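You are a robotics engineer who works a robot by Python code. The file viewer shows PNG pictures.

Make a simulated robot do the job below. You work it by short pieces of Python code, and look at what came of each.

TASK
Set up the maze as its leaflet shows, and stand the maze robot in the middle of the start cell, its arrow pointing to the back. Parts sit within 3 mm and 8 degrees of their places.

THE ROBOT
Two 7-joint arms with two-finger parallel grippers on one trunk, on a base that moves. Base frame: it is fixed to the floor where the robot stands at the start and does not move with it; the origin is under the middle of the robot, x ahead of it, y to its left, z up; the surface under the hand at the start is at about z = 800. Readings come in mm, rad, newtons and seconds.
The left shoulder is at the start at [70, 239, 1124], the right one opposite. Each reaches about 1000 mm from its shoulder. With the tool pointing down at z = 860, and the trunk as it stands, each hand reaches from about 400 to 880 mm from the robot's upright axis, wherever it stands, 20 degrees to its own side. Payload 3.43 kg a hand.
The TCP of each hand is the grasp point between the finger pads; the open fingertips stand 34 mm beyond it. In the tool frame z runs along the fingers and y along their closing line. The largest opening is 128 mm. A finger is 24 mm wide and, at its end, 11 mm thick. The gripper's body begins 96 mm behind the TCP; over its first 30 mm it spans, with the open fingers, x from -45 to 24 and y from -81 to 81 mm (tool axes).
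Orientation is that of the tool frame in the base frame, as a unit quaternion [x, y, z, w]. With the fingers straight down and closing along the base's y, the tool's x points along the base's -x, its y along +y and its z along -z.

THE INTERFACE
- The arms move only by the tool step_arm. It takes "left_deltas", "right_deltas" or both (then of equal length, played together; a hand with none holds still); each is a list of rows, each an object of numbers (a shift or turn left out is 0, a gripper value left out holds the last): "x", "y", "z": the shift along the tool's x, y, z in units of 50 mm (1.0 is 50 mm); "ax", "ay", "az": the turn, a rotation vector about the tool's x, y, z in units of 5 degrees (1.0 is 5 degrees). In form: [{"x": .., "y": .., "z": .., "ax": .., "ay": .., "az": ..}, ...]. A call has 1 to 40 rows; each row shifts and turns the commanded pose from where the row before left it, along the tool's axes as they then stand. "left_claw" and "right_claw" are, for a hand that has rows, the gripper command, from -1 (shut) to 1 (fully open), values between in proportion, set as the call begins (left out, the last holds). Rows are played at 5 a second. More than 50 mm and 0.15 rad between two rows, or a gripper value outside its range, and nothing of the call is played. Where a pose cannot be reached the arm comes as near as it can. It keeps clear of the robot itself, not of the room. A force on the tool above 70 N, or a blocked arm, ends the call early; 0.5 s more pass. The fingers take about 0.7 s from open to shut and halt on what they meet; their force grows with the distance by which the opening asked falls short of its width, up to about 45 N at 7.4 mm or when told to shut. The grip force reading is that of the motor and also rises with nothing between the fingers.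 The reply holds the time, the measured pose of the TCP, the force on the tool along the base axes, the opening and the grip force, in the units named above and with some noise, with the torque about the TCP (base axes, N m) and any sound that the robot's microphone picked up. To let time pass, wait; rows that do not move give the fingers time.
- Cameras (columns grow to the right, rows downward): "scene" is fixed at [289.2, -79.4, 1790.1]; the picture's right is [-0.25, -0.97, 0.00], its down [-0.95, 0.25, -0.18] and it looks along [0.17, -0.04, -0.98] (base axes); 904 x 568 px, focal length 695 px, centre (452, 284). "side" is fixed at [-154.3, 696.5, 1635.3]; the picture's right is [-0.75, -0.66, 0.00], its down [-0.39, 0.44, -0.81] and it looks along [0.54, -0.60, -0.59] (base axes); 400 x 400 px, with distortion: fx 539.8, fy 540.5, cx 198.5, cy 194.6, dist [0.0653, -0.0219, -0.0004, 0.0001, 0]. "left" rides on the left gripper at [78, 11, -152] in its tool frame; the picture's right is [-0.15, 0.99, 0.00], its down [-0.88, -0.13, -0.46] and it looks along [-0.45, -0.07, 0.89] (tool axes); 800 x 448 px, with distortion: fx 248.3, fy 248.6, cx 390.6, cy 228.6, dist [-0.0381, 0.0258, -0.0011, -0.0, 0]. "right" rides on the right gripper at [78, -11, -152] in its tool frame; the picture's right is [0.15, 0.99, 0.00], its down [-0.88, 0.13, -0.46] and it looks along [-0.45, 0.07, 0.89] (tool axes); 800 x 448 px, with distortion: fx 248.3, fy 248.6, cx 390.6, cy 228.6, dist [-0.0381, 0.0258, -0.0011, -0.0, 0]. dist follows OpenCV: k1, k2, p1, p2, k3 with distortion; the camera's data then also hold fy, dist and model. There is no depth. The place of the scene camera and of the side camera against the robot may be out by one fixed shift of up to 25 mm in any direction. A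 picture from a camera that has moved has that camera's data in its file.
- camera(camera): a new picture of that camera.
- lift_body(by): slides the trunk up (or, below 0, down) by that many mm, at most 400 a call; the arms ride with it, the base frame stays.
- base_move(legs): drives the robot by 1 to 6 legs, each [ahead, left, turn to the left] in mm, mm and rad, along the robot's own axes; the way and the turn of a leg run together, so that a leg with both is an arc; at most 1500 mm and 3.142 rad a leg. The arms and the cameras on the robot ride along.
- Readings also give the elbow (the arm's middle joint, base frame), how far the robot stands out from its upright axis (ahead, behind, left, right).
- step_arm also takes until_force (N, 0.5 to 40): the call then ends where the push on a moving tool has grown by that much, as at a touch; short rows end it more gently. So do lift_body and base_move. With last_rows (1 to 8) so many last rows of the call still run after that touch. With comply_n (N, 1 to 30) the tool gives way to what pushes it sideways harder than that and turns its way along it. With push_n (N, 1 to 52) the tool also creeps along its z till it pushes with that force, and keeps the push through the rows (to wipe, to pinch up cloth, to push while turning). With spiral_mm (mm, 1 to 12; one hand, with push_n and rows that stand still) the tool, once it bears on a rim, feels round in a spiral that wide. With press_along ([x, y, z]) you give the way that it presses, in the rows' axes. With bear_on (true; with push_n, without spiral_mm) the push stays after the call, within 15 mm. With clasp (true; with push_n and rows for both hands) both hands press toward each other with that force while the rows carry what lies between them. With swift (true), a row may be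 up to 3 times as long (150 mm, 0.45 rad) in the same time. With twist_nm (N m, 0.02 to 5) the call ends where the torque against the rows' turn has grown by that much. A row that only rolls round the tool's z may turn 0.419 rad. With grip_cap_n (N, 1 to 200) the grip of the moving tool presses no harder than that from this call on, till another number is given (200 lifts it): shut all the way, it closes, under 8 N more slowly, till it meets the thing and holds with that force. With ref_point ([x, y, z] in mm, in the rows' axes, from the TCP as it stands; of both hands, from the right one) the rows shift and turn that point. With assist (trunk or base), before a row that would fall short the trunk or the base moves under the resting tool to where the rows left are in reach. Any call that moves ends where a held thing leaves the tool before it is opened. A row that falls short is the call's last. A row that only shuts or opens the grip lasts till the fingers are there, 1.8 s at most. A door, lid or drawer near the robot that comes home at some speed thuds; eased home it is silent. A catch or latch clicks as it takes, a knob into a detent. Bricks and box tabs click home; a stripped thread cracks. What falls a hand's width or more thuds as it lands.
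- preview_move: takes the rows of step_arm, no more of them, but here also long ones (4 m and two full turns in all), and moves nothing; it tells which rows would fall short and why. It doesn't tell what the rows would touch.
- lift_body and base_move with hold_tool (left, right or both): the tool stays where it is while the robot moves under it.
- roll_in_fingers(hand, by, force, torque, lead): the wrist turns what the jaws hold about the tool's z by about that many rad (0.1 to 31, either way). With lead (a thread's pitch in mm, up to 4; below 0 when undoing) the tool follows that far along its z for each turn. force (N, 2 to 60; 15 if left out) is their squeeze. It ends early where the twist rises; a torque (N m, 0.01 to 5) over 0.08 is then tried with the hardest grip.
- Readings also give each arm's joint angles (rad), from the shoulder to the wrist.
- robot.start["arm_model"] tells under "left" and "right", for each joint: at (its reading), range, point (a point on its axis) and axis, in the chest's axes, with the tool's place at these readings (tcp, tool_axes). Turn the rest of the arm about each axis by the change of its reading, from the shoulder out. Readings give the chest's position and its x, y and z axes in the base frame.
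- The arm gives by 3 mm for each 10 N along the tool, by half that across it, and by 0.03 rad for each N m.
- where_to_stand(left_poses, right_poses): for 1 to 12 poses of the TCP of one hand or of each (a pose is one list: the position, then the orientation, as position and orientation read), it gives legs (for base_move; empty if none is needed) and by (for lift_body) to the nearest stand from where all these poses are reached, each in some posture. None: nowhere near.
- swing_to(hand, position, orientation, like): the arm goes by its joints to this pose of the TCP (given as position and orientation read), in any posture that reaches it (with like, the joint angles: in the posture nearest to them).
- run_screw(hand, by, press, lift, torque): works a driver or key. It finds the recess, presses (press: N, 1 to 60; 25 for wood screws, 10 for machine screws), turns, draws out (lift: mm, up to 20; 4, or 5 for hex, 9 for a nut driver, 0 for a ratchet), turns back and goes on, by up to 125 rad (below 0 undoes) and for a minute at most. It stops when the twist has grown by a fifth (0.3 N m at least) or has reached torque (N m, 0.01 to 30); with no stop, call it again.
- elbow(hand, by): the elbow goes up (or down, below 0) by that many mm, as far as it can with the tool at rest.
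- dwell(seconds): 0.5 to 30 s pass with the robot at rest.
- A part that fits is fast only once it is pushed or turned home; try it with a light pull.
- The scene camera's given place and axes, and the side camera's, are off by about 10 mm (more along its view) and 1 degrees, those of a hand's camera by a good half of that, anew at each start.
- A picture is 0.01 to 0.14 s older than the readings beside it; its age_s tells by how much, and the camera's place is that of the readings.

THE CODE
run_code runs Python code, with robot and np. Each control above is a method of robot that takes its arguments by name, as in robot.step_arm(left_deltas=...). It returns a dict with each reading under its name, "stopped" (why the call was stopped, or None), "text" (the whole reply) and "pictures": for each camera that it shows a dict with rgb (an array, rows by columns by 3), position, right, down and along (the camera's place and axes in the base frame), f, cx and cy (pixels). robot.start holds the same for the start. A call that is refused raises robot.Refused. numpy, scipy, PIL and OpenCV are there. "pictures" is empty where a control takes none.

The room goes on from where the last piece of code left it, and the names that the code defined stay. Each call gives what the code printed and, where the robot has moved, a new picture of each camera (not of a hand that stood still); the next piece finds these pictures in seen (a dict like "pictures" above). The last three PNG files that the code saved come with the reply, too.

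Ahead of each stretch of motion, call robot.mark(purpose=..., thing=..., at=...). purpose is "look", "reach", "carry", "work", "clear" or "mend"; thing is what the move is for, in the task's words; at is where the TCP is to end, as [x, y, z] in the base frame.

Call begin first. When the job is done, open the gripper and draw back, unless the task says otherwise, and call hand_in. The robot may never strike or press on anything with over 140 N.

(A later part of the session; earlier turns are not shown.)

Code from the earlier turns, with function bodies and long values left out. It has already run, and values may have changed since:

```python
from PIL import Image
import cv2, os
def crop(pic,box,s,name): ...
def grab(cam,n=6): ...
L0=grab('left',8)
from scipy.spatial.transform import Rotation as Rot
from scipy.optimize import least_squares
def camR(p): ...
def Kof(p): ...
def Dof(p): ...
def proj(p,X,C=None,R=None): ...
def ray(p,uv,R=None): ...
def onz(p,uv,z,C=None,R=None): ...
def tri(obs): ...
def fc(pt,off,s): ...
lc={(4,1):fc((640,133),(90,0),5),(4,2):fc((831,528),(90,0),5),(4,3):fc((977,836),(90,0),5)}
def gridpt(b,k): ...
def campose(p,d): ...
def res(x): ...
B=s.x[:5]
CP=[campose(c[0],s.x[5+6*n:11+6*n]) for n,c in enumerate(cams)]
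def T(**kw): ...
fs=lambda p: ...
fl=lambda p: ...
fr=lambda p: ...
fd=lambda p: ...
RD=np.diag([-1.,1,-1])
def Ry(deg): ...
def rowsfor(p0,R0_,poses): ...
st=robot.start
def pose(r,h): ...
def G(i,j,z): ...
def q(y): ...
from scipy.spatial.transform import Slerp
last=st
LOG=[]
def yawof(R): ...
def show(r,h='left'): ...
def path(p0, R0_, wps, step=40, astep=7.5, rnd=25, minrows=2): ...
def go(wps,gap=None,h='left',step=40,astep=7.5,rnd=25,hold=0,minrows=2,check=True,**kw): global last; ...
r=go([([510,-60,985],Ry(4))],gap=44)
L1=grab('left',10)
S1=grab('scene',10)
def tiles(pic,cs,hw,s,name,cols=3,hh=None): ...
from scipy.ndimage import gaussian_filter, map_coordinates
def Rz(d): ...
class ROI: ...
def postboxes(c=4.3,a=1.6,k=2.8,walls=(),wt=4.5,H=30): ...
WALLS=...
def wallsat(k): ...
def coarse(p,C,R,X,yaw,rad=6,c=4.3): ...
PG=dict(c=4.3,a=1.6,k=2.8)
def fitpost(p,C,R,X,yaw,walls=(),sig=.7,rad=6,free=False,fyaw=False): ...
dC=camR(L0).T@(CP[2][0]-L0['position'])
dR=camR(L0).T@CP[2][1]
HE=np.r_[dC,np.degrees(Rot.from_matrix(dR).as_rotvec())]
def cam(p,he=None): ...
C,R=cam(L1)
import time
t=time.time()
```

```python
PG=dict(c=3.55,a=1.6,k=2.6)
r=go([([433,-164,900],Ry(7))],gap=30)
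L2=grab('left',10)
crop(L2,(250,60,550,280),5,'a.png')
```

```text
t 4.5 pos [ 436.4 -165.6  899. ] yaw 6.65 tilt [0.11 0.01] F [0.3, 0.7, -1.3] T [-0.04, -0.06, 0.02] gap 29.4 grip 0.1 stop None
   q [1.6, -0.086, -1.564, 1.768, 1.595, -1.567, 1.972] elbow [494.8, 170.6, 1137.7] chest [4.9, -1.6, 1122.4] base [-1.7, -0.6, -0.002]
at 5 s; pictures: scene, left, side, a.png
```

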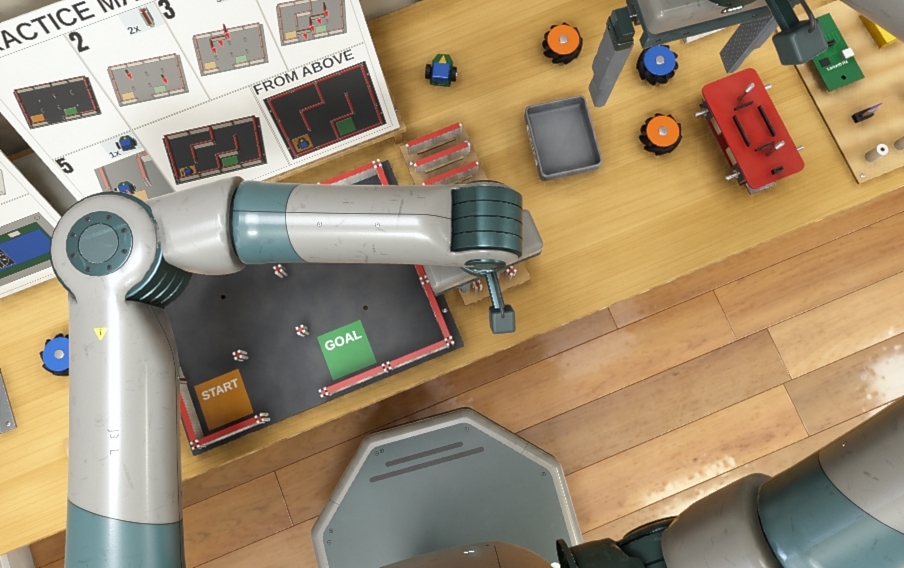

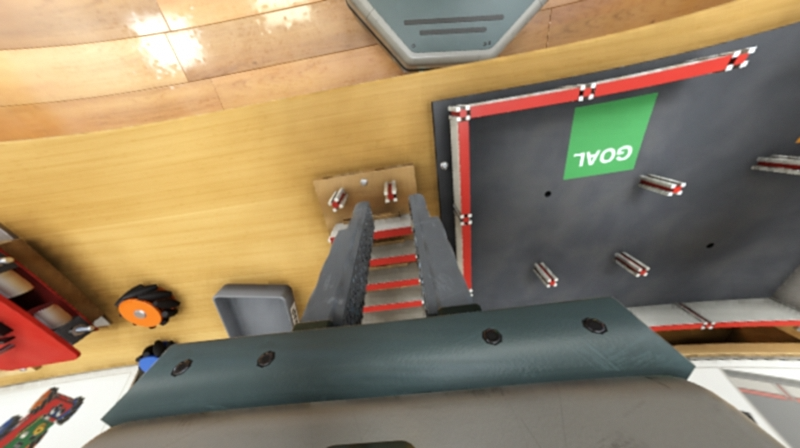

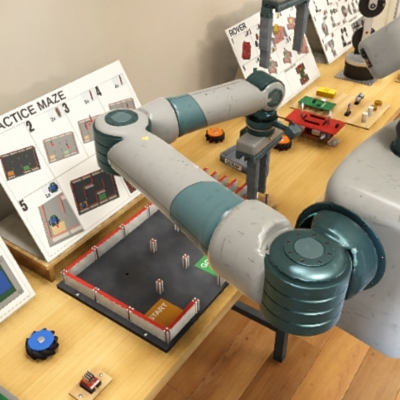

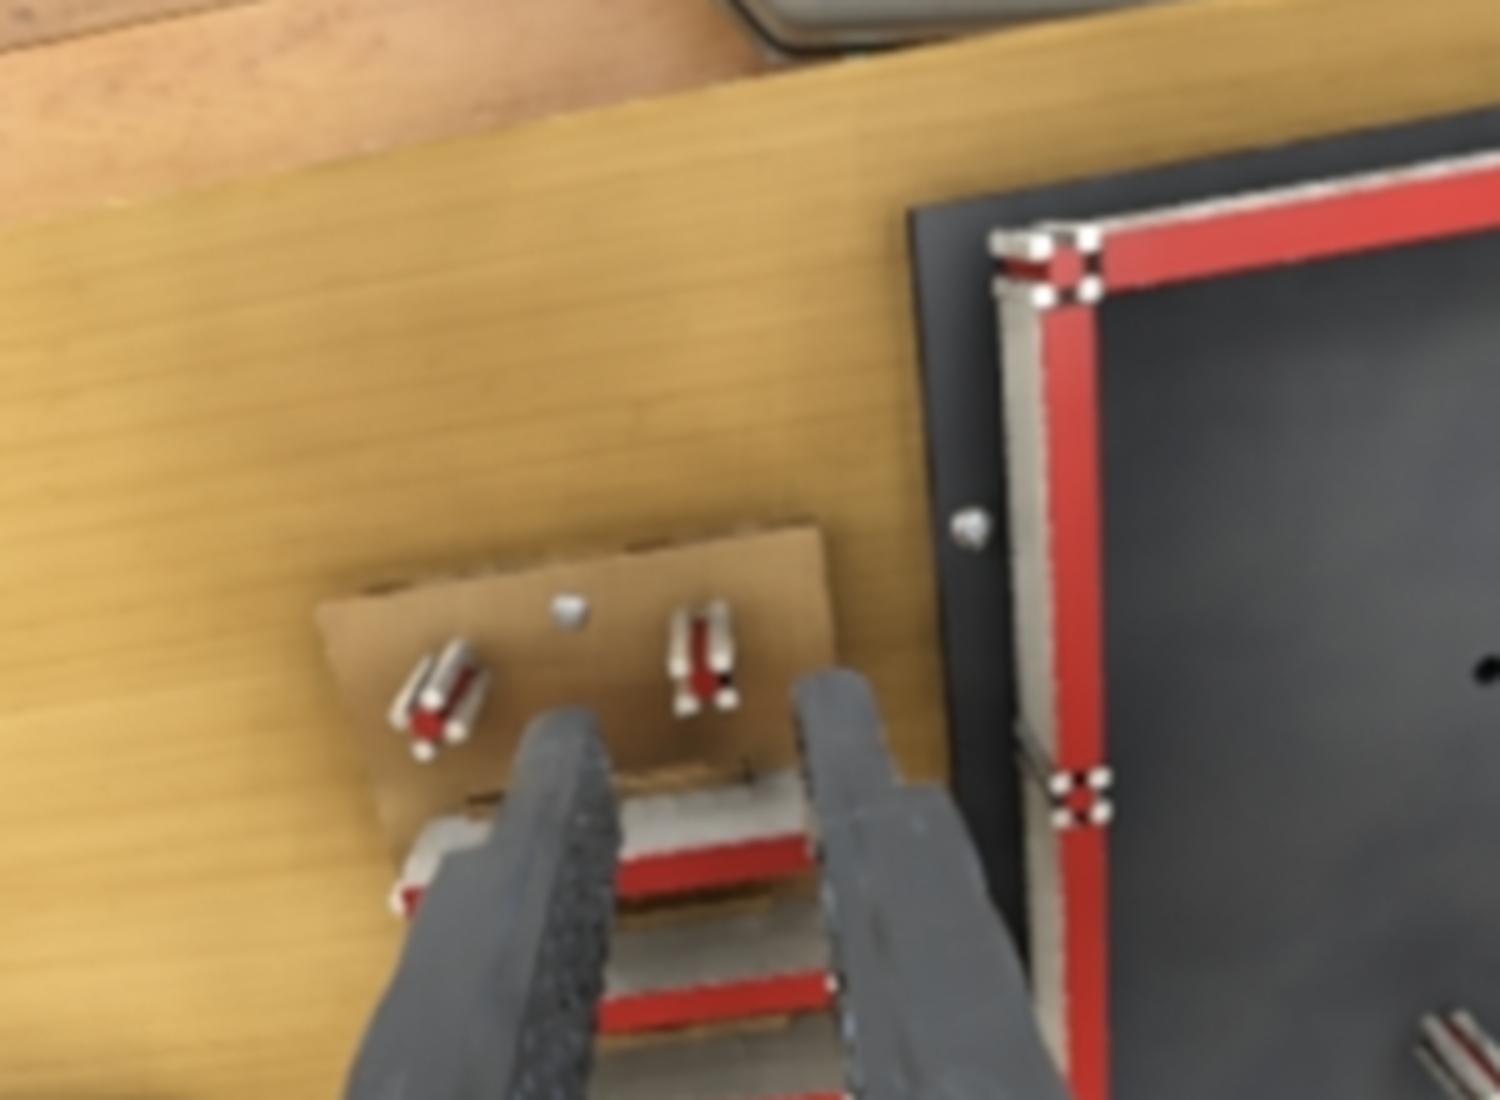

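```python
def fithole(p,C,R,X,rad=5):
    im=p['rgb'].astype(float)[...,2]
    g=np.stack(np.meshgrid(np.arange(-rad,rad+.1,.5),np.arange(-rad,rad+.1,.5),[0.]),-1).reshape(-1,3)+X
    X=g[map_coordinates(gaussian_filter(im,1.5),proj(p,g,C,R)[:,::-1].T,order=1).argmin()]
    ro=ROI(p,C,R,X+np.array([[a,b,0] for a in(-6,6) for b in(-6,6)]),m=2)
    Pz=C+ro.d*((X[2]-C[2])/ro.d[:,2])[:,None]; Y=ro.im[...,2].ravel()
    def f(x):
        m=np.clip((x[2]-np.hypot(Pz[:,0]-X[0]-x[0],Pz[:,1]-X[1]-x[1]))/.4+.5,0,1).reshape(ro.h*4,ro.w*4)
        m=gaussian_filter(m,3.2).reshape(ro.h,4,ro.w,4).mean((1,3)).ravel(); A=np.c_[m,np.ones(len(m)),ro.pix-ro.pix.mean(0)]
        return A@np.linalg.lstsq(A,Y,rcond=None)[0]-Y
    s=least_squares(f,[0.01,0.01,3.]); Xn=X+[s.x[0],s.x[1],0]
    return dict(X=Xn,uv=proj(p,Xn,C,R)[0],r=s.x[2],rms=np.sqrt(np.mean(s.fun**2)))
def observe(p,keys,CR=None,rad=4,verbose=True):
    C,R=CR or cam(p); o={}
    for k in keys:
        X=gridpt(B,k)
        f=fithole(p,C,R,X) if isinstance(k,str) else fitpost(p,C,R,X,7,wallsat(k),sig=.85,rad=rad)
        o[k]=f['uv']
        if verbose: print(k,(f['X']-X)[:2],'%.1f'%f['rms'],f.get('r',''))
    p['obs']=o; return o
observe(L0,list(lc)); print()
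observe(L1,[(4,0),(3,0),(4,1),(2,1),(3,2),(2,2),(1,1),(0,1),(0,2),(0,3),(1,3),(2,3),(4,3),(4,2),'h12','h31']); print()
observe(L2,[(4,0),(3,0),(2,0),(4,1),(2,1),(3,2),(2,2),(1,3),'h12','h31'])
def pnp(p,o=None,b=None):
    o=o or p['obs']; b=B if b is None else b; X=np.array([gridpt(b,k) for k in o]); U=np.array(list(o.values()))
    s=least_squares(lambda h:(proj(p,X,*cam(p,h))-U).ravel(),HE[:6]); return s
for p in (L0,L1,L2):
    s=pnp(p); print(s.x,np.sqrt(np.mean(s.fun**2)),.15*np.sqrt(np.diag(np.linalg.inv(s.jac.T@s.jac))))
for rd,c,h in LOG:
    p0,R_=pose(rd,h); print(R_.T@(c['position']-p0),np.degrees(Rot.from_matrix(R_.T@camR(c)).as_rotvec()))
```

```text
(4, 1) [-0.02 -0.33] 10.4 
(4, 2) [ 0.08 -0.31] 9.0 
(4, 3) [ 0.07 -0.57] 12.6 
(3, 2) [ 0.14 -0.15] 9.7 
(2, 2) [ 0.05 -0.07] 8.9 
(0, 2) [0.1  0.09] 11.5 
(3, 3) [-0.04 -0.35] 7.0 
(2, 3) [-0.02 -0.25] 10.8 
(1, 3) [ 0.01 -0.01] 10.6 
(0, 3) [0. 0.] 13.4 
h12 [-0.14  0.03] 2.1 3.2248559892182618
h31 [-0.09 -0.15] 3.2 2.98858965823355

(4, 0) [0.75 1.25] 15.8 
(3, 0) [1.   0.88] 12.1 
(4, 1) [0.33 0.98] 10.9 
(2, 1) [0.7  0.21] 15.0 
(3, 2) [-0.05  0.45] 11.1 
(2, 2) [ 0.24 -0.11] 9.0 
(1, 1) [ 0.78 -0.21] 12.1 
(0, 1) [ 1.05 -0.7 ] 18.9 
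(0, 2) [ 0.55 -0.72] 13.8 
(0, 3) [-0.14 -1.  ] 6.9 
(1, 3) [ 0.  -0.5] 8.5 
(2, 3) [-0.32  0.02] 9.3 
(4, 3) [-0.54  0.5 ] 10.0 
(4, 2) [-0.11  0.69] 8.5 
h12 [ 0.08 -0.53] 1.3 2.829633548215717
h31 [0.35 0.75] 2.0 3.3434008756686184

(4, 0) [-1.08  1.22] 14.7 
(3, 0) [-0.79  0.57] 13.8 
(2, 0) [-0.49 -0.39] 13.7 
(4, 1) [-1.82  0.95] 8.9 
(2, 1) [-1.24 -0.75] 11.3 
(3, 2) [-2.52 -0.3 ] 11.7 
(2, 2) [-2.21 -1.18] 12.1 
(1, 3) [-2.91 -2.65] 8.3 
h12 [-2.17 -2.44] 1.3 2.9465282232907066
h31 [-1.83 -0.12] 1.3 2.8486082012194855
[ 4.16 -2.25  3.98 -0.27 -0.55  0.42] 0.07395493169280373 [0.57 0.7  0.47 0.12 0.06 0.04]
[ 3.1  -1.67  2.15 -0.26 -0.52  0.36] 0.09667522000708405 [0.19 0.28 0.16 0.05 0.03 0.02]
[ 1.89 -0.53  2.9  -0.32 -0.37  0.37] 0.13733462140025454 [0.14 0.17 0.22 0.04 0.04 0.03]
[  77.37   11.41 -151.77] [-20.03 -23.31  96.41]
[  78.42   12.99 -151.86] [-19.94 -23.33  96.27]
at 5 s; pictures: none, as the robot has not moved
```

```python
np.set_printoptions(precision=4)
print(last['pictures'].keys())
for p in [last['pictures'].get('left'),LOG[-1][1],L2,seen.get('left'),robot.camera(camera='left')['pictures']['left']]:
    if p: print(p['position'],p['right'],p['along'],p['age_s'])
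for i in range(2):
    r=robot.dwell(seconds=.5); show(r); print(r['left_orientation']); p=robot.camera(camera='left')['pictures']['left']; print(p['position'],p['right'],p['along'],p['age_s'])
np.set_printoptions(precision=2)
L2b=grab('left',10); observe(L2b,list(L2['obs']),verbose=False)
for p in (L0,L1,L2,L2b):
    s=pnp(p); C,R=cam(p,s.x); print(C,C-p['position'],np.degrees(Rot.from_matrix(R@camR(p).T).as_rotvec()))
```

```text
dict_keys([])
[ 356.7 -161.8 1050.7] [ 0.0295  0.9996 -0.0024] [ 0.4573 -0.0156 -0.8892] 0.052
[ 356.7 -161.8 1050.7] [ 0.0295  0.9996 -0.0024] [ 0.4573 -0.0156 -0.8892] 0.052
[ 356.7 -161.8 1050.7] [ 0.0295  0.9996 -0.0024] [ 0.4573 -0.0156 -0.8892] 0.052
[ 356.7 -161.8 1050.7] [ 0.0295  0.9996 -0.0024] [ 0.4573 -0.0156 -0.8892] 0.052
t 5.0 pos [ 435.9 -165.9  899.1] yaw 6.65 tilt [0.1144 0.0067] F [-0.5, 0.3, 0.0] T [0.0, 0.0, -0.02] gap 29.4 grip 0.1 stop None
   q [1.6, -0.086, -1.564, 1.77, 1.595, -1.567, 1.972] elbow [494.8, 170.6, 1137.7] chest [4.9, -1.5, 1122.3] base [-1.7, -0.6, -0.002]
[-0.058, 0.998, 0.0, 0.001]
[ 357.  -162.  1050.9] [ 0.0318  0.9995 -0.0016] [ 0.4575 -0.0159 -0.889 ] 0.029
t 5.5 pos [ 436.  -165.8  899.2] yaw 6.65 tilt [0.1144 0.0067] F [0.0, -0.1, -0.6] T [-0.02, 0.02, -0.01] gap 29.4 grip 0.0 stop None
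   q [1.6, -0.086, -1.564, 1.77, 1.595, -1.567, 1.972] elbow [494.8, 170.6, 1137.7] chest [4.9, -1.5, 1122.4] base [-1.7, -0.6, -0.002]
[-0.058, 0.998, 0.0, 0.001]
[ 357.1 -161.9 1050.9] [ 0.0317  0.9995 -0.0016] [ 0.4575 -0.0159 -0.889 ] 0.039
[ 572.49  104.65 1225.44] [ 0.39  4.15 -4.56] [-0.34 -0.22 -0.62]
[ 429.63  -50.18 1133.62] [-0.27  3.12 -2.68] [-0.31 -0.24 -0.56]
[ 357.61 -159.94 1047.87] [ 0.91  1.86 -2.83] [-0.17 -0.32 -0.49]
[ 357.13 -159.65 1047.97] [ 0.03  2.25 -2.93] [-0.34 -0.3  -0.42]
at 6 s; pictures: scene, side
```

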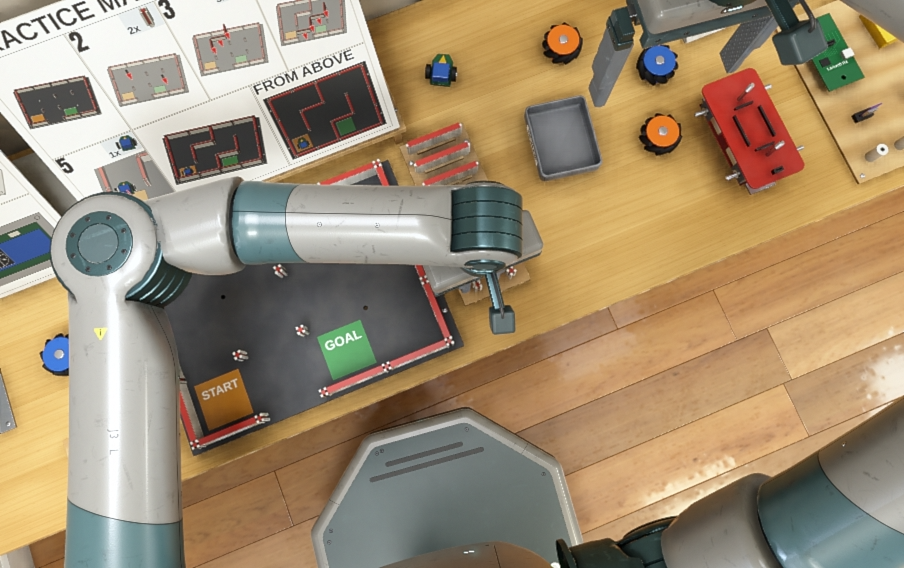

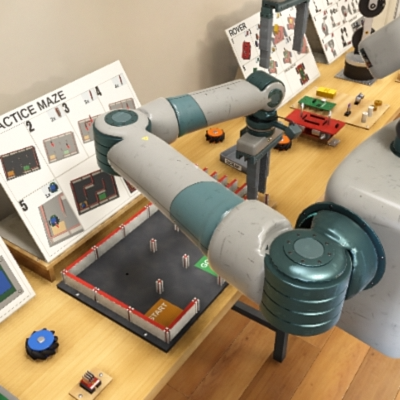

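```python
L0['rd']=st; L1['rd']=LOG[0][0]; L2b['rd']=r; last=r
tc=np.array([78,11,-152.]); Rtc=Rot.from_matrix([pose(p['rd'],'left')[1].T@camR(p) for p in (L0,L1,L2b)]).mean().as_matrix(); print(Rtc)
def viaread(p):
    p0,R_=pose(p['rd'],'left'); q=dict(p); q['position']=p0+R_@tc; M=R_@Rtc; q['right'],q['down'],q['along']=M.T; return q
for name,ps in (('cam',[L0,L1,L2b]),('read',[viaread(p) for p in (L0,L1,L2b)])):
  for fp in (1e-3,2):
    def res(x):
        r=[]
        for p in ps:
            o=p['obs']; X=np.array([gridpt(x,k) for k in o]); X[:,:2]=x[:2]+(X[:,:2]-x[:2])*(1+x[11]/90)
            r+=list(((proj(p,X,*cam(p,x[5:11]))-np.array(list(o.values())))/.2).ravel())
        return np.r_[r,x[5:8]/3.5,x[8:11]/.4,x[11]/fp]
    s=least_squares(res,np.r_[B,HE,0]); print(name,s.x,np.degrees(s.x[2]),.2*np.sqrt(np.mean(s.fun**2)))
    print('    ',np.sqrt(np.diag(np.linalg.inv(s.jac.T@s.jac))))
    if name=='cam' and fp<1: xb=s.x
from PIL import ImageDraw
def overlay(p,box,s,name,lines=(),pts=()):
    im=Image.fromarray(p['rgb']).crop(box); im=im.resize((im.width*s,im.height*s),Image.BICUBIC); d=ImageDraw.Draw(im)
    tr=lambda u:[tuple(v) for v in (np.atleast_2d(u)-box[:2]+.5)*s-.5]
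    for l in lines: d.line(tr(l),fill=(0,255,0),width=1)
    for u in pts:
        for x,y in tr(u): d.line([(x-4,y),(x+4,y)],fill=(0,0,255)); d.line([(x,y-4),(x,y+4)],fill=(0,0,255))
    if name: im.save(name)
    return im
def camtool(he=None):
    he=HE if he is None else he
    return tc+Rtc@he[:3],Rtc@Rot.from_rotvec(np.radians(he[3:6])).as_matrix()
def seg(a,b,n=8): return np.linspace(a,b,n)
def fingerlines(p,gap,he=None):
    C,R=camtool(he); L=[]
    for sy in(-1,1):
        y=sy*gap/2; yo=y+sy*11
        for a,b in [([12,y,-60],[12,y,34]),([12,y,34],[-12,y,34]),([-12,y,34],[-12,y,-60]),([12,y,34],[12,yo,34]),([12,yo,34],[12,yo,0])]: L.append(proj(p,seg(a,b),C,R))
    return L
B=xb[:5]; HE=xb[5:11]
overlay(L2b,(325,175,455,300),10,'a.png',fingerlines(L2b,29.4))
overlay(L0,(230,165,560,330),5,'b.png',fingerlines(L0,127.9))
```

```text
[[-0.15 -0.88 -0.45]
 [ 0.99 -0.13 -0.07]
 [ 0.   -0.46  0.89]]
cam [470.96  91.18   0.12 848.94 819.11   4.24  -7.32  -7.95  -0.26  -0.38   0.45  -0.  ] 6.981210406671615 0.2880067948713465
     [2.51 2.74 0.   3.46 3.46 2.93 2.53 3.23 0.03 0.04 0.06 0.  ]
cam [478.41  86.01   0.12 848.95 819.17   0.09  -0.78  -3.76  -0.29  -0.39   0.46  -0.25] 6.972278914906919 0.27539094850681106
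     [3.17 3.05 0.   3.46 3.46 3.12 3.05 3.41 0.03 0.04 0.06 0.07]
read [478.96  85.07   0.13 845.42 815.46  -0.19  -0.03  -0.63  -0.25  -0.36   0.15  -0.  ] 7.280340289396413 0.20330391077574195
     [2.47 2.74 0.   3.45 3.45 2.93 2.5  3.22 0.03 0.04 0.06 0.  ]
read [480.16  84.27   0.13 845.38 815.43  -0.83   1.     0.09  -0.25  -0.36   0.16  -0.04] 7.278640512124935 0.20281975903679147
     [3.1  3.02 0.   3.45 3.45 3.1  2.97 3.41 0.03 0.04 0.06 0.07]
at 6 s; pictures: a.png, b.png
```

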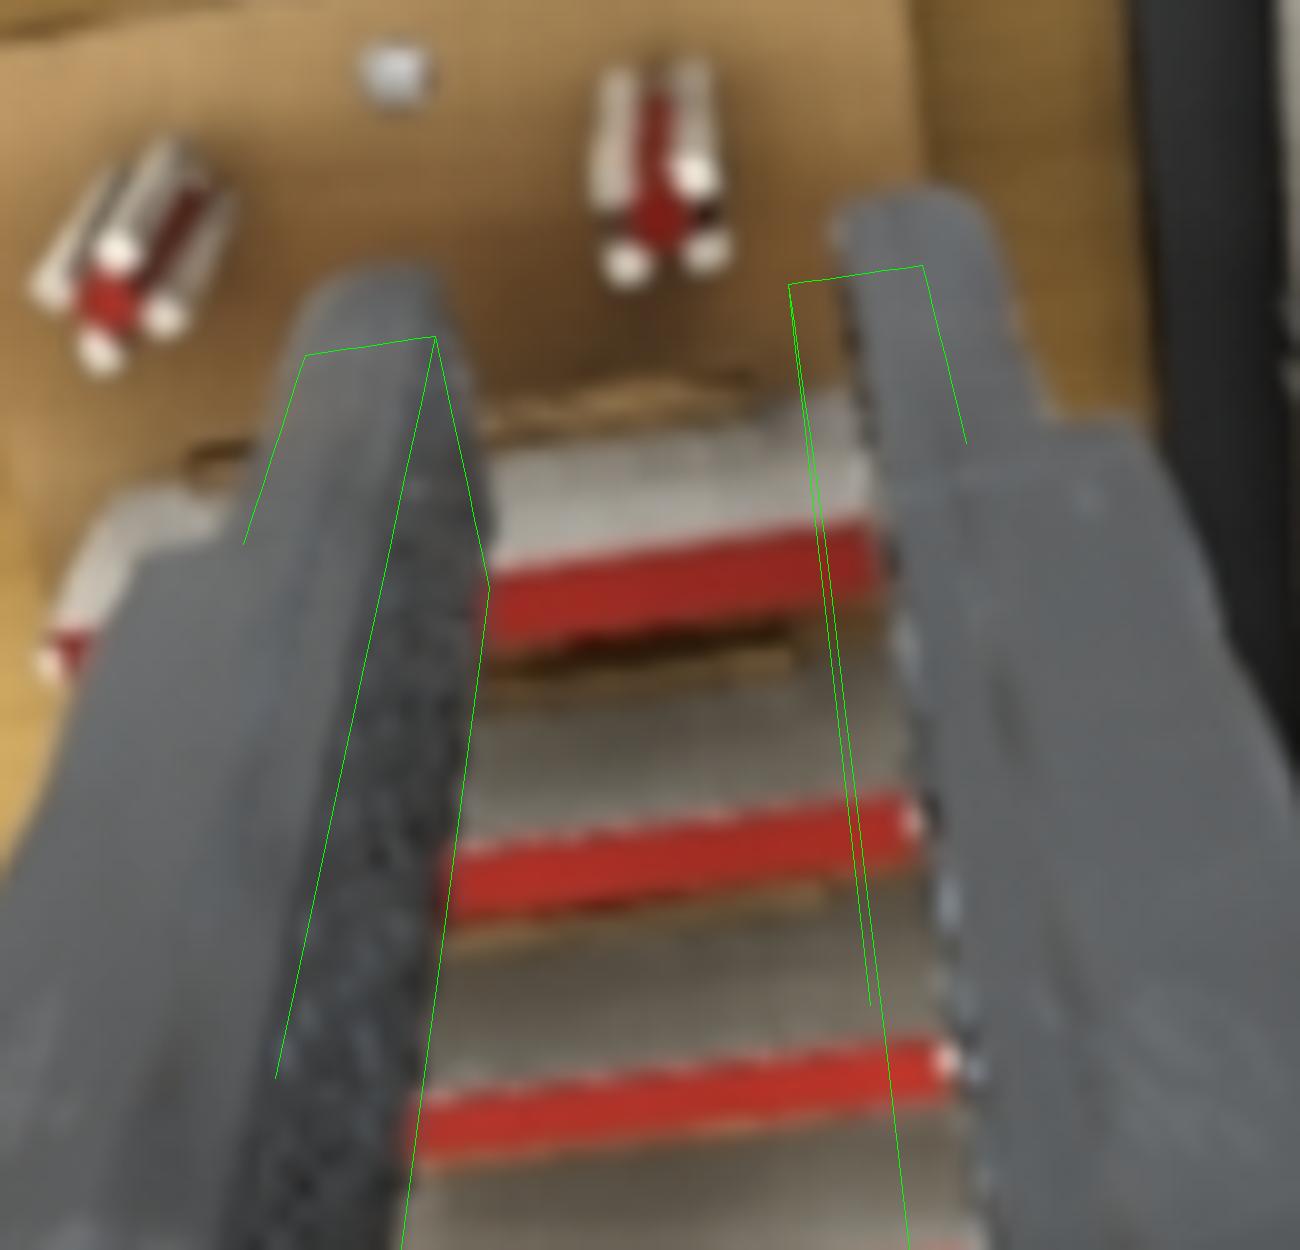

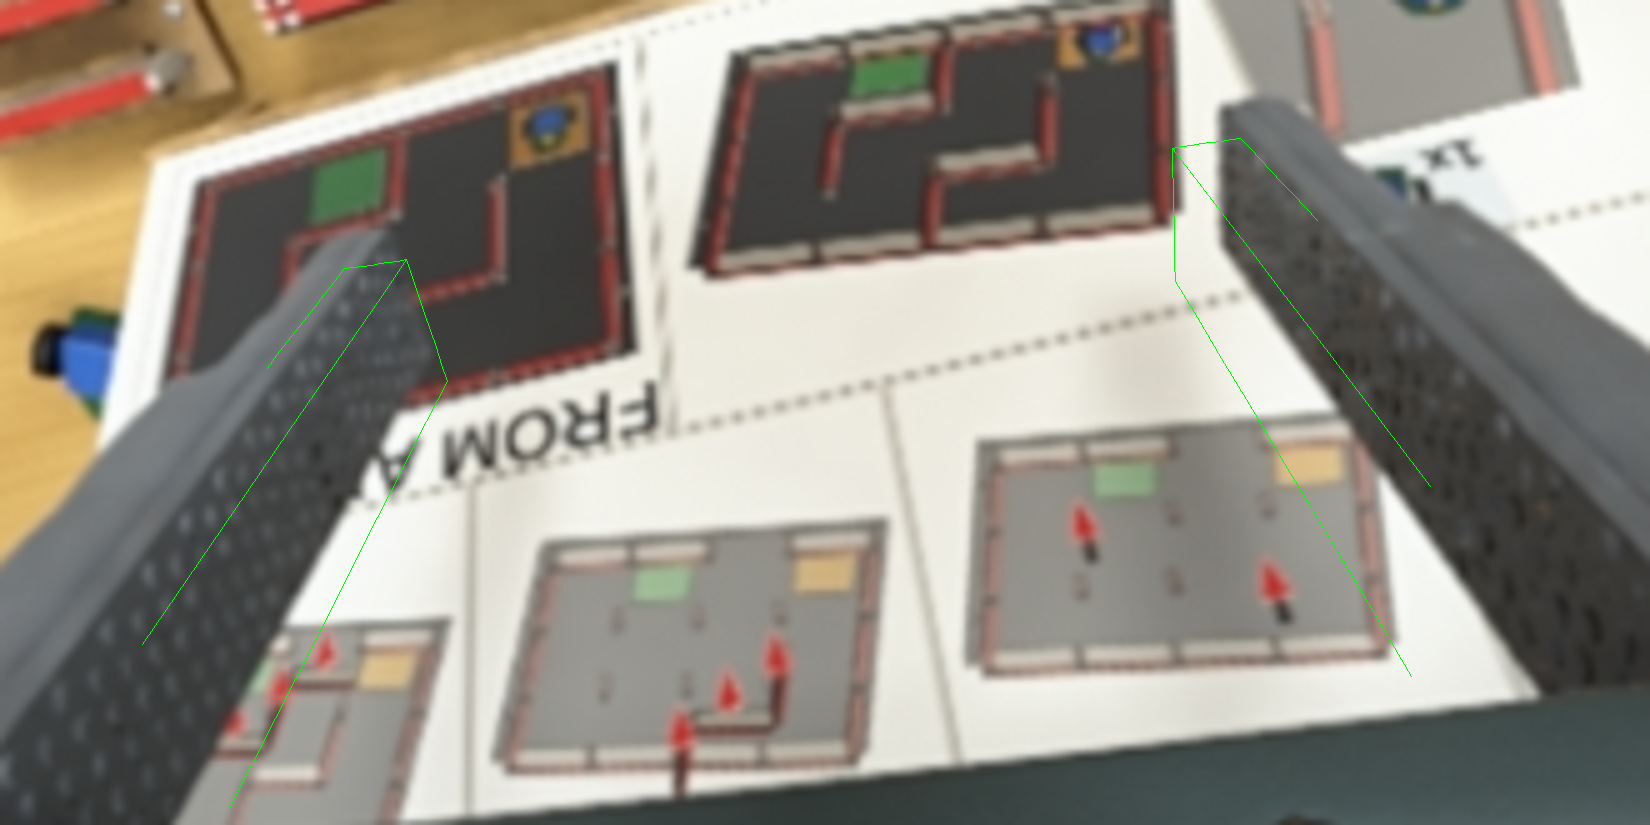

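```python
HE=np.array([0,0,0,-.26,-.38,.3])
man=[(L0,[12,63.95,34],fc((1222,107),(230,165),5)),(L0,[-12,63.95,34],fc((1222,245),(230,165),5)),(L0,[12,-63.95,34],fc((390,228),(230,165),5)),
(L2b,[12,14.7,34],fc((832,200),(325,175),10)),(L2b,[12,-14.7,34],fc((435,260),(325,175),10)),(L2b,[-12,-14.7,34],fc((497,520),(325,175),10))]
s=least_squares(lambda t:np.concatenate([proj(p,np.array(X,float),*camtool(np.r_[t,HE[3:]]))[0]-u for p,X,u in man]),np.zeros(3)); print(s.x,s.fun); HE[:3]=s.x
def edgepts(p,uv,rng=2.5,ch=None):
    im=p['rgb'].astype(float); t=np.gradient(uv,axis=0); t/=np.linalg.norm(t,axis=1)[:,None]; n=np.c_[-t[:,1],t[:,0]]; o=np.arange(-rng,rng+.01,.1); out=[];st_=[]
    ims=[im[...,c] for c in range(3)] if ch is None else [ch(im)]
    from scipy.ndimage import spline_filter
    ims=[spline_filter(i) for i in ims]
    for u,nn,tt in zip(uv,n,t):
        pr=np.array([np.mean([map_coordinates(I,(u+a*tt+o[:,None]*nn)[:,::-1].T,order=3,prefilter=False) for a in(-1,0,1)],0) for I in ims])
        g=np.linalg.norm(np.gradient(pr,axis=1),axis=0); w=np.clip(g-.6*g.max(),0,None); out.append(u+nn*(w@o)/w.sum()); st_.append(g.max()*10)
    return np.array(out),n,np.array(st_)
E=[]
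def addE(p,a,b,n=8,nm=''):
    X=seg(np.array(a,float),np.array(b,float),n); e,nn,s_=edgepts(p,proj(p,X,*camtool())); k=s_>12; E.append((p,X[k],e[k],nn[k],nm))
g=63.95
addE(L0,[-12,g,28],[-12,g,-25],nm='0 R back');addE(L0,[8,g,34],[-8,g,34],4,'0 R tip');addE(L0,[-12,-g,5],[-12,-g,-35],nm='0 L back');addE(L0,[12,g+3,34],[12,g+7,34],3,'0 R top')
for p,g in((L1,22.25),(L2b,14.7)):
    addE(p,[-12,-g,28],[-12,-g,-45],nm='L back');addE(p,[8,-g,34],[-8,-g,34],4,'L tip');addE(p,[12,g+3,34],[12,g+7,34],3,'R top');addE(p,[12,-g-3,34],[12,-g-7,34],3,'L top');addE(p,[-12,g,28],[-12,g,-45],nm='R back')
def resE(x,pr=False):
    he=np.r_[x[:3],HE[3:]+x[6:9]];r=[]
    for p,X,e,nn,nm in E:
        if len(X)==0: continue
        X=X+np.sign(X)*[x[3],x[4],0]; d=((proj(p,X,*camtool(he))-e)*nn).sum(1); r+=list(d/.3)
        if pr: print(nm,d)
    return np.r_[r,x[3]/.3,x[4]/.5,x[5],x[6:9]/.1]
s=least_squares(resE,np.r_[HE[:3],np.zeros(6)],loss='soft_l1'); print(s.x,np.sqrt(np.diag(np.linalg.inv(s.jac.T@s.jac)))); resE(s.x,True)
HE=np.r_[s.x[:3],HE[3:]+s.x[6:9]]; print(HE,camtool()[0])
overlay(L2b,(325,175,455,300),10,'a.png',fingerlines(L2b,29.4))
overlay(L0,(230,165,560,330),5,'b.png',fingerlines(L0,127.9))
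```

```text
[ 1.91 -2.59  8.35] [-0.44 -0.92 -0.36  0.83 -0.58 -0.9  -0.25  0.05  1.05 -0.36  0.59  1.41]
[ 2.42 -2.24  6.54 -0.27  0.43 -0.   -0.04 -0.14  0.07] [0.26 0.34 0.51 0.1  0.07 1.   0.11 0.08 0.06]
0 R back [0.09 0.04 0.19 0.2  0.15 0.35 0.14 0.07]
0 R tip [-0.07 -0.06 -0.2   0.11]
0 L back [0.03 0.08 0.12 0.08 0.06 0.19 0.14 0.19]
0 R top [-0.36 -0.17 -0.48]
L back [ 0.01 -0.35  0.36  0.88  0.1   0.73  0.18 -0.14]
L tip [ 1.01  0.19 -0.17 -0.24]
R top [-0.12  0.19  0.12]
L top [-0.01 -0.24 -0.13]
R back [ 0.51 -0.66  1.9  -0.47  0.41  0.18 -0.07 -0.14]
L back [-0.52 -0.09 -1.15 -0.31 -0.27 -0.08  0.11 -0.38]
L tip [-0.84  0.41 -0.28 -0.08]
R top [-0.19  0.08  0.04]
L top [ 0.07 -0.15 -0.06]
R back [-0.12  0.72 -0.13 -0.1  -0.36  0.03 -0.61 -0.44]
[ 2.42 -2.24  6.54 -0.3  -0.52  0.37] [  76.67   13.25 -145.15]
at 6 s; pictures: a.png, b.png
```

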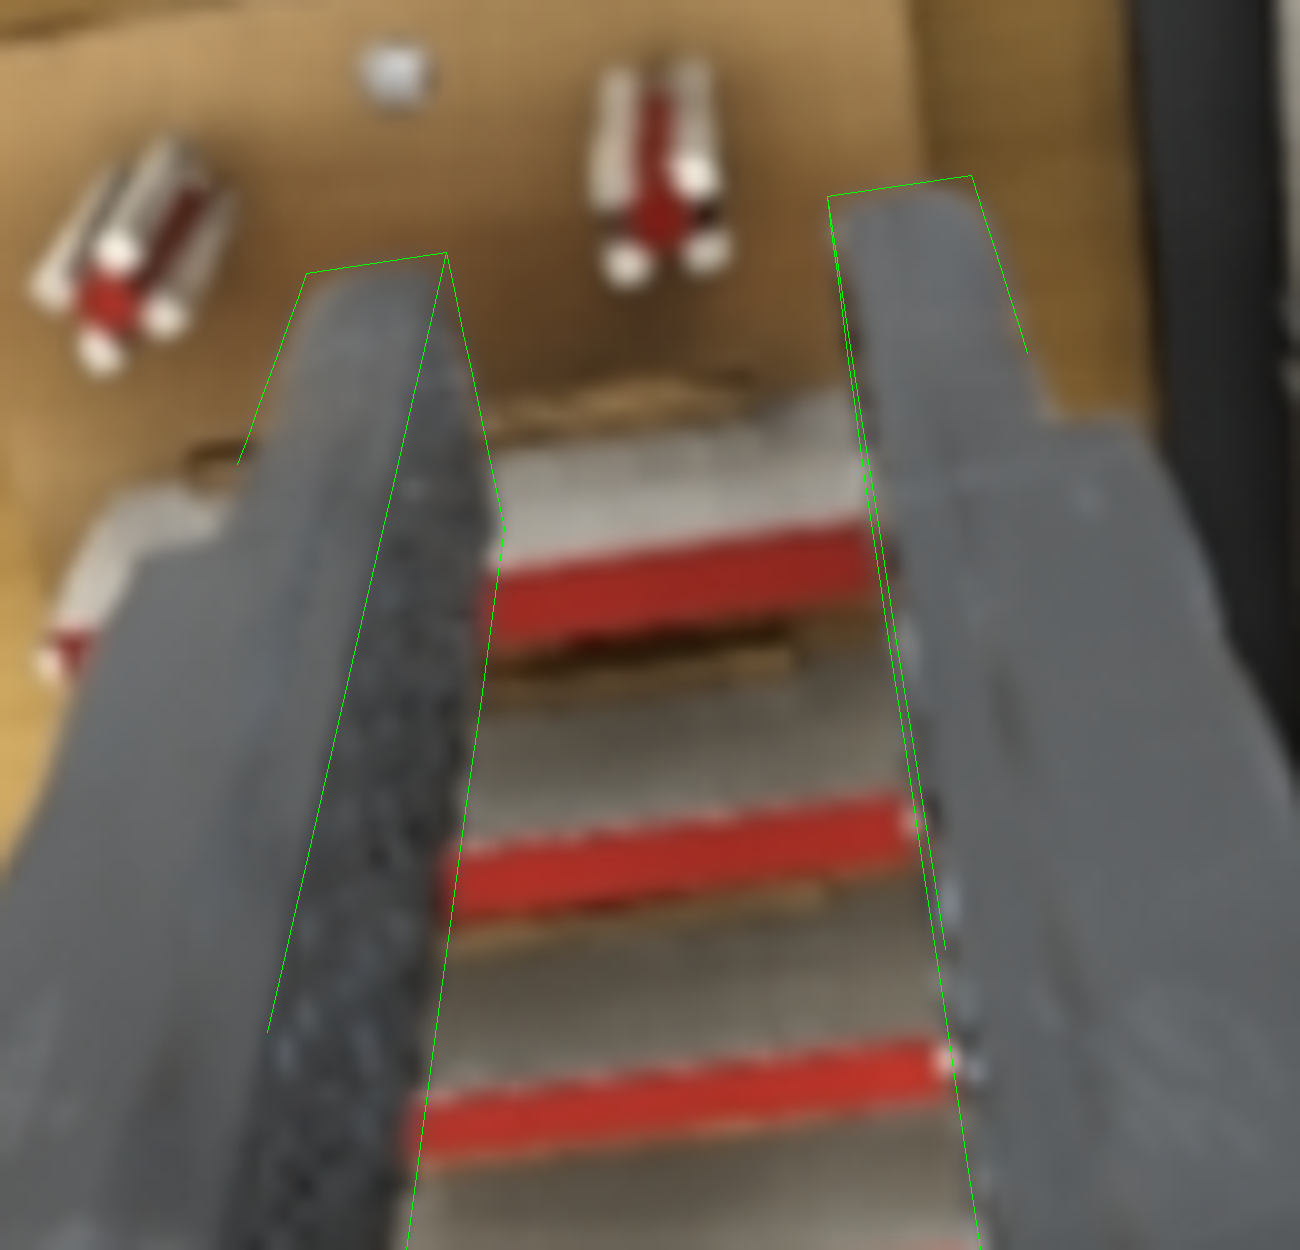

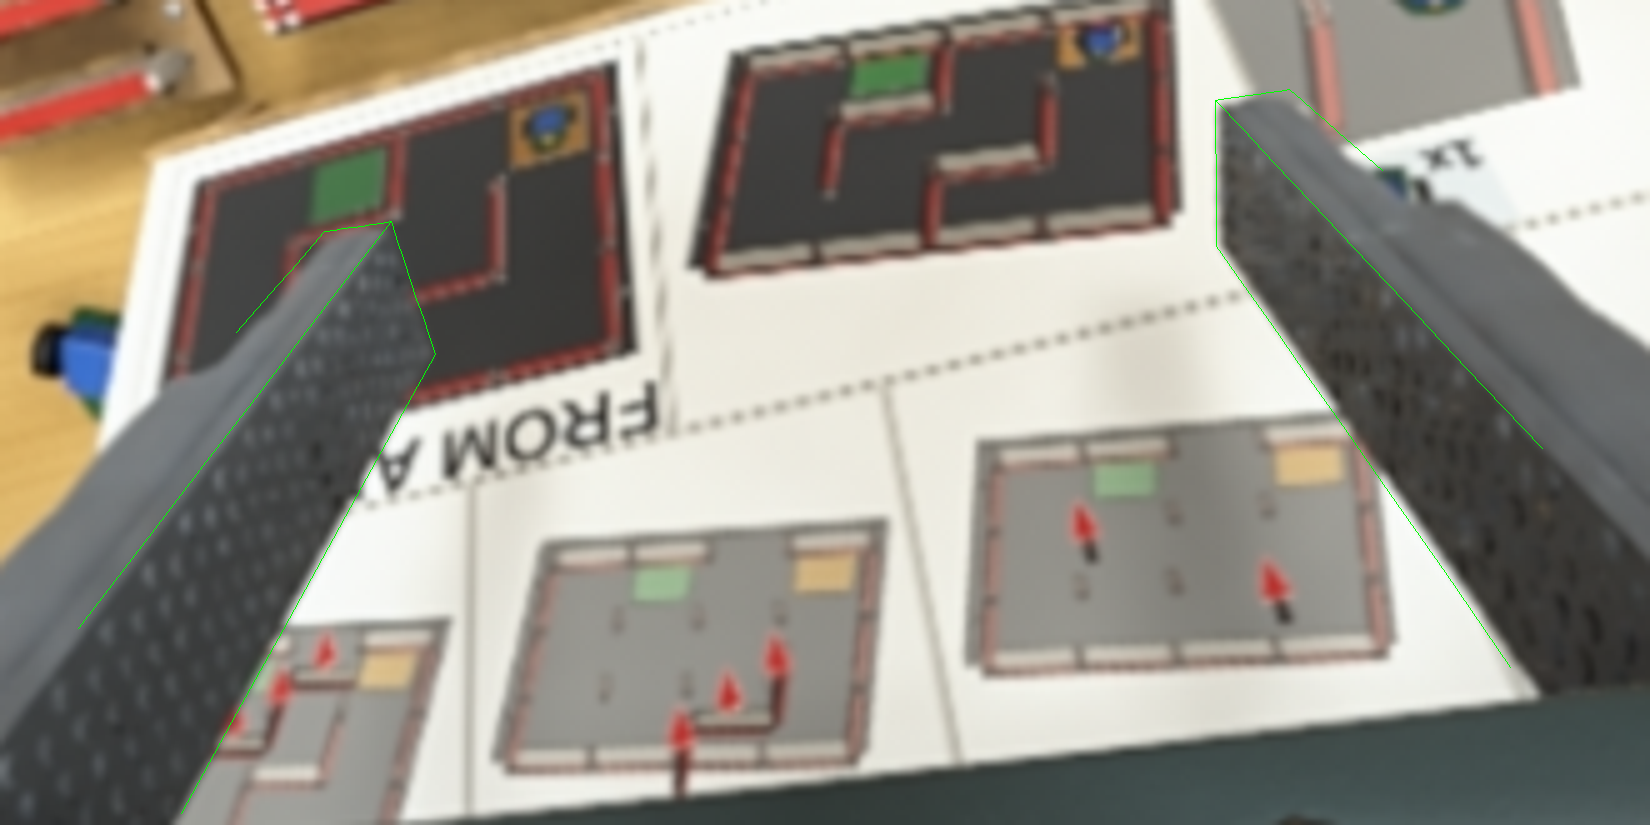

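```python
ps=[viaread(p) for p in (L0,L1,L2b)]+[L0,L1,L2b]
def res(x): return np.concatenate([(proj(p,np.array([gridpt(np.r_[x,x[3]-30],k) for k in p['obs']]),*cam(p))-np.array(list(p['obs'].values()))).ravel() for p in ps])
s=least_squares(res,B[:4]); B=np.r_[s.x,s.x[3]-30]; BY=np.degrees(B[2]); print(B,BY)
POSTS={(i,j) for i in range(5) for j in range(4)}-{(1,2),(3,1)}; HOLES={'h12','h31'}; EXTRA={}
def boxpts(lo,hi): return np.array([[x,y,z] for x in(lo[0],hi[0]) for y in(lo[1],hi[1]) for z in(lo[2],hi[2])],float)
def handmask(p,gap,held=None):
    C,R=camtool(); m=np.zeros((448,800),np.uint8); bs=[]
    for sy in(-1,1): bs+=[([-12,sy*gap/2,-96],[12,sy*(gap/2+11),34]),([-12,sy*gap/2,-96],[13,sy*(gap/2+16),0])]
    if held is not None: bs.append(held)
    for lo,hi in bs: cv2.fillConvexPoly(m,cv2.convexHull(proj(p,boxpts(lo,hi),C,R).round().astype(np.int32)),1)
    cv2.fillPoly(m,[np.array([(80,448),(165,343),(612,294),(698,368),(760,448)],np.int32)],1); return m
def solvepose(p,verbose=True):
    o=p['obs']; X=np.array([gridpt(B,k) for k in o]); U=np.array(list(o.values())); q=viaread(p)
    Ct,Rt=camtool(); p0,R_=pose(p['rd'],'left')
    R2=camR(p)@Rtc.T; Rm=Rot.from_matrix([R_,R2]).mean().as_matrix()
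    def tp(x): return p0+x[:3],Rot.from_rotvec(np.radians(x[3:])).as_matrix()@Rm
    def f(x):
        t,M=tp(x); return np.r_[(proj(p,X,t+M@Ct,M@Rt)-U).ravel()/.15,x[:3]/1.5,x[3:]/.12]
    s=least_squares(f,np.zeros(6),loss='soft_l1',f_scale=1.5); t,M=tp(s.x); p['tool']=(t,M); p['CR']=(t+M@Ct,M@Rt)
    p['err']=dict(zip(o,np.linalg.norm(s.fun[:-6].reshape(-1,2),axis=1)*.15))
    if verbose: print('tool',t,'yaw %.2f'%yawof(M),'tilt',np.degrees(M[:2,2]),'vs reading',s.x,'n',len(o),'err',np.array(list(p['err'].values())))
def locate(p,held=None,verbose=True,maxd=420):
    C,R=cam(viaread(p)); m=handmask(p,p['rd']['left_finger_gap'],held); o={}
    for k in sorted(POSTS)+sorted(HOLES):
        X=gridpt(B,k); Y=(X-C)@R
        if Y[2]<50 or np.hypot(*Y[:2])/Y[2]>1.75 or np.linalg.norm(Y)>maxd: continue
        uv=proj(p,X+np.array([[a,b,0] for a in(-8,0,8) for b in(-8,0,8)]),C,R).round().astype(int)
        if uv.min()<1 or uv[:,0].max()>798 or uv[:,1].max()>446 or m[uv[:,1],uv[:,0]].any(): continue
        f=fithole(p,C,R,X,3) if isinstance(k,str) else fitpost(p,C,R,X,BY,wallsat(k),sig=.85,rad=3.5)
        o[k]=f['uv']
    p['obs']=o; solvepose(p,False)
    bad=[k for k,e in p['err'].items() if e>.7]
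    for k in bad: del o[k]
    if bad: print('dropped',bad)
    solvepose(p,verbose)
for p in (L0,L1,L2b): solvepose(p)
fa=[];fb=[]
for p in (L0,L1,L2b):
    C,R=p['CR']; a=fitpost(p,C,R,np.array([433,-166,B[3]]),7,sig=.85,fyaw=True); b=fitpost(p,C,R,np.array([440,-215,B[3]]),29,sig=.85,fyaw=True); print(a['X'],a['yaw'],b['X'],b['yaw'])
    fa.append((C,ray(p,a['uv'],R)[0])); fb.append((C,ray(p,b['uv'],R)[0]))
print(tri(fa),tri(fb))
VIEWS=[L0,L1,L2b]; cur=L2b
def look(held=None,n=8):
    global cur
    p=grab('left',n); p['rd']={k:v for k,v in last.items() if k!='pictures'}; locate(p,held); cur=p; VIEWS.append(p); return p
def toolpose():
    p0,R0_=pose(cur['rd'],'left'); p1,R1=pose(last,'left'); t,M=cur['tool']
    return p1+(t-p0), M@R0_.T@R1
```

```text
[481.72  87.24   0.12 838.09 808.09] 6.990247508119297
tool [ 649.67   90.53 1076.75] yaw 0.07 tilt [-0.09  0.12] vs reading [ 0.67 -0.27 -0.35  0.   -0.03 -0.01] n 12 err [0.08 0.06 0.19 0.13 0.07 0.13 0.13 0.1  0.07 0.06 0.18 0.07]
tool [508.3  -59.49 985.17] yaw 4.02 tilt [ 0.08 -0.08] vs reading [ 0.1  -0.09  0.47  0.02  0.04 -0.07] n 16 err [0.01 0.14 0.1  0.08 0.06 0.14 0.07 0.14 0.11 0.19 0.03 0.13 0.17 0.17 0.21 0.16]
tool [ 436.05 -165.25  899.7 ] yaw 6.68 tilt [ 0.12 -0.1 ] vs reading [ 0.05  0.55  0.5  -0.09 -0.01  0.06] n 10 err [0.02 0.15 0.04 0.08 0.03 0.09 0.03 0.18 0.23 0.28]
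[ 434.29 -165.51  838.09] 7.4954018779397416 [ 440.23 -215.15  838.09] 27.27317960811679
[ 434.   -165.49  838.09] 6.981989449192142 [ 440.1  -215.13  838.09] 29.531555112722415
[ 433.87 -165.69  838.09] 8.421660568878352 [ 440.22 -215.25  838.09] 27.445315739736856
(array([ 434.06, -165.73,  837.63]), [np.float64(0.10937775014280642), np.float64(0.07422226015825988), np.float64(0.03562555958323818)]) (array([ 440.18, -215.22,  838.01]), [np.float64(0.02422921516604506), np.float64(0.08720238948079682), np.float64(0.07399866326694117)])
at 6 s; pictures: none, as the robot has not moved
```

```python
PA=np.array([434.0,-165.6,838.]); PB=np.array([440.2,-215.2,838.])
robot.mark(purpose='reach',thing='post',at=[434,-165.6,853])
r=go([([434,-165.6,853],Ry(7.3))],gap=22,step=20,hold=1)
p=look(); C,R=p['CR']; a=fitpost(p,C,R,PA,7,sig=.85,rad=3,fyaw=True); t,M=p['tool']; print(a['X'],a['yaw'],M.T@(a['X']-t))
overlay(p,(325,175,455,300),9,'a.png',fingerlines(p,r['left_finger_gap']),[a['uv']])
```

```text
t 7.0 pos [ 432.3 -164.3  852. ] yaw 7.68 tilt [0.11 0.01] F [0.2, 0.2, 0.5] T [-0.03, 0.04, -0.01] gap 22.5 grip 0.2 stop None
   q [1.543, -0.089, -1.635, 1.77, 1.529, -1.517, 1.997] elbow [493.8, 169.3, 1110.5] chest [4.9, -1.5, 1122.8] base [-1.7, -0.6, -0.002]
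tool [ 433.15 -164.96  853.23] yaw 7.74 tilt [-0.01  0.09] vs reading [ 0.85 -0.66  1.23 -0.01  0.04  0.06] n 6 err [0.07 0.13 0.05 0.04 0.04 0.3 ]
[ 434.14 -165.72  838.  ] 6.764194610777565 [-0.88 -0.91 15.23]
at 7 s; pictures: scene, left, side, a.png
```

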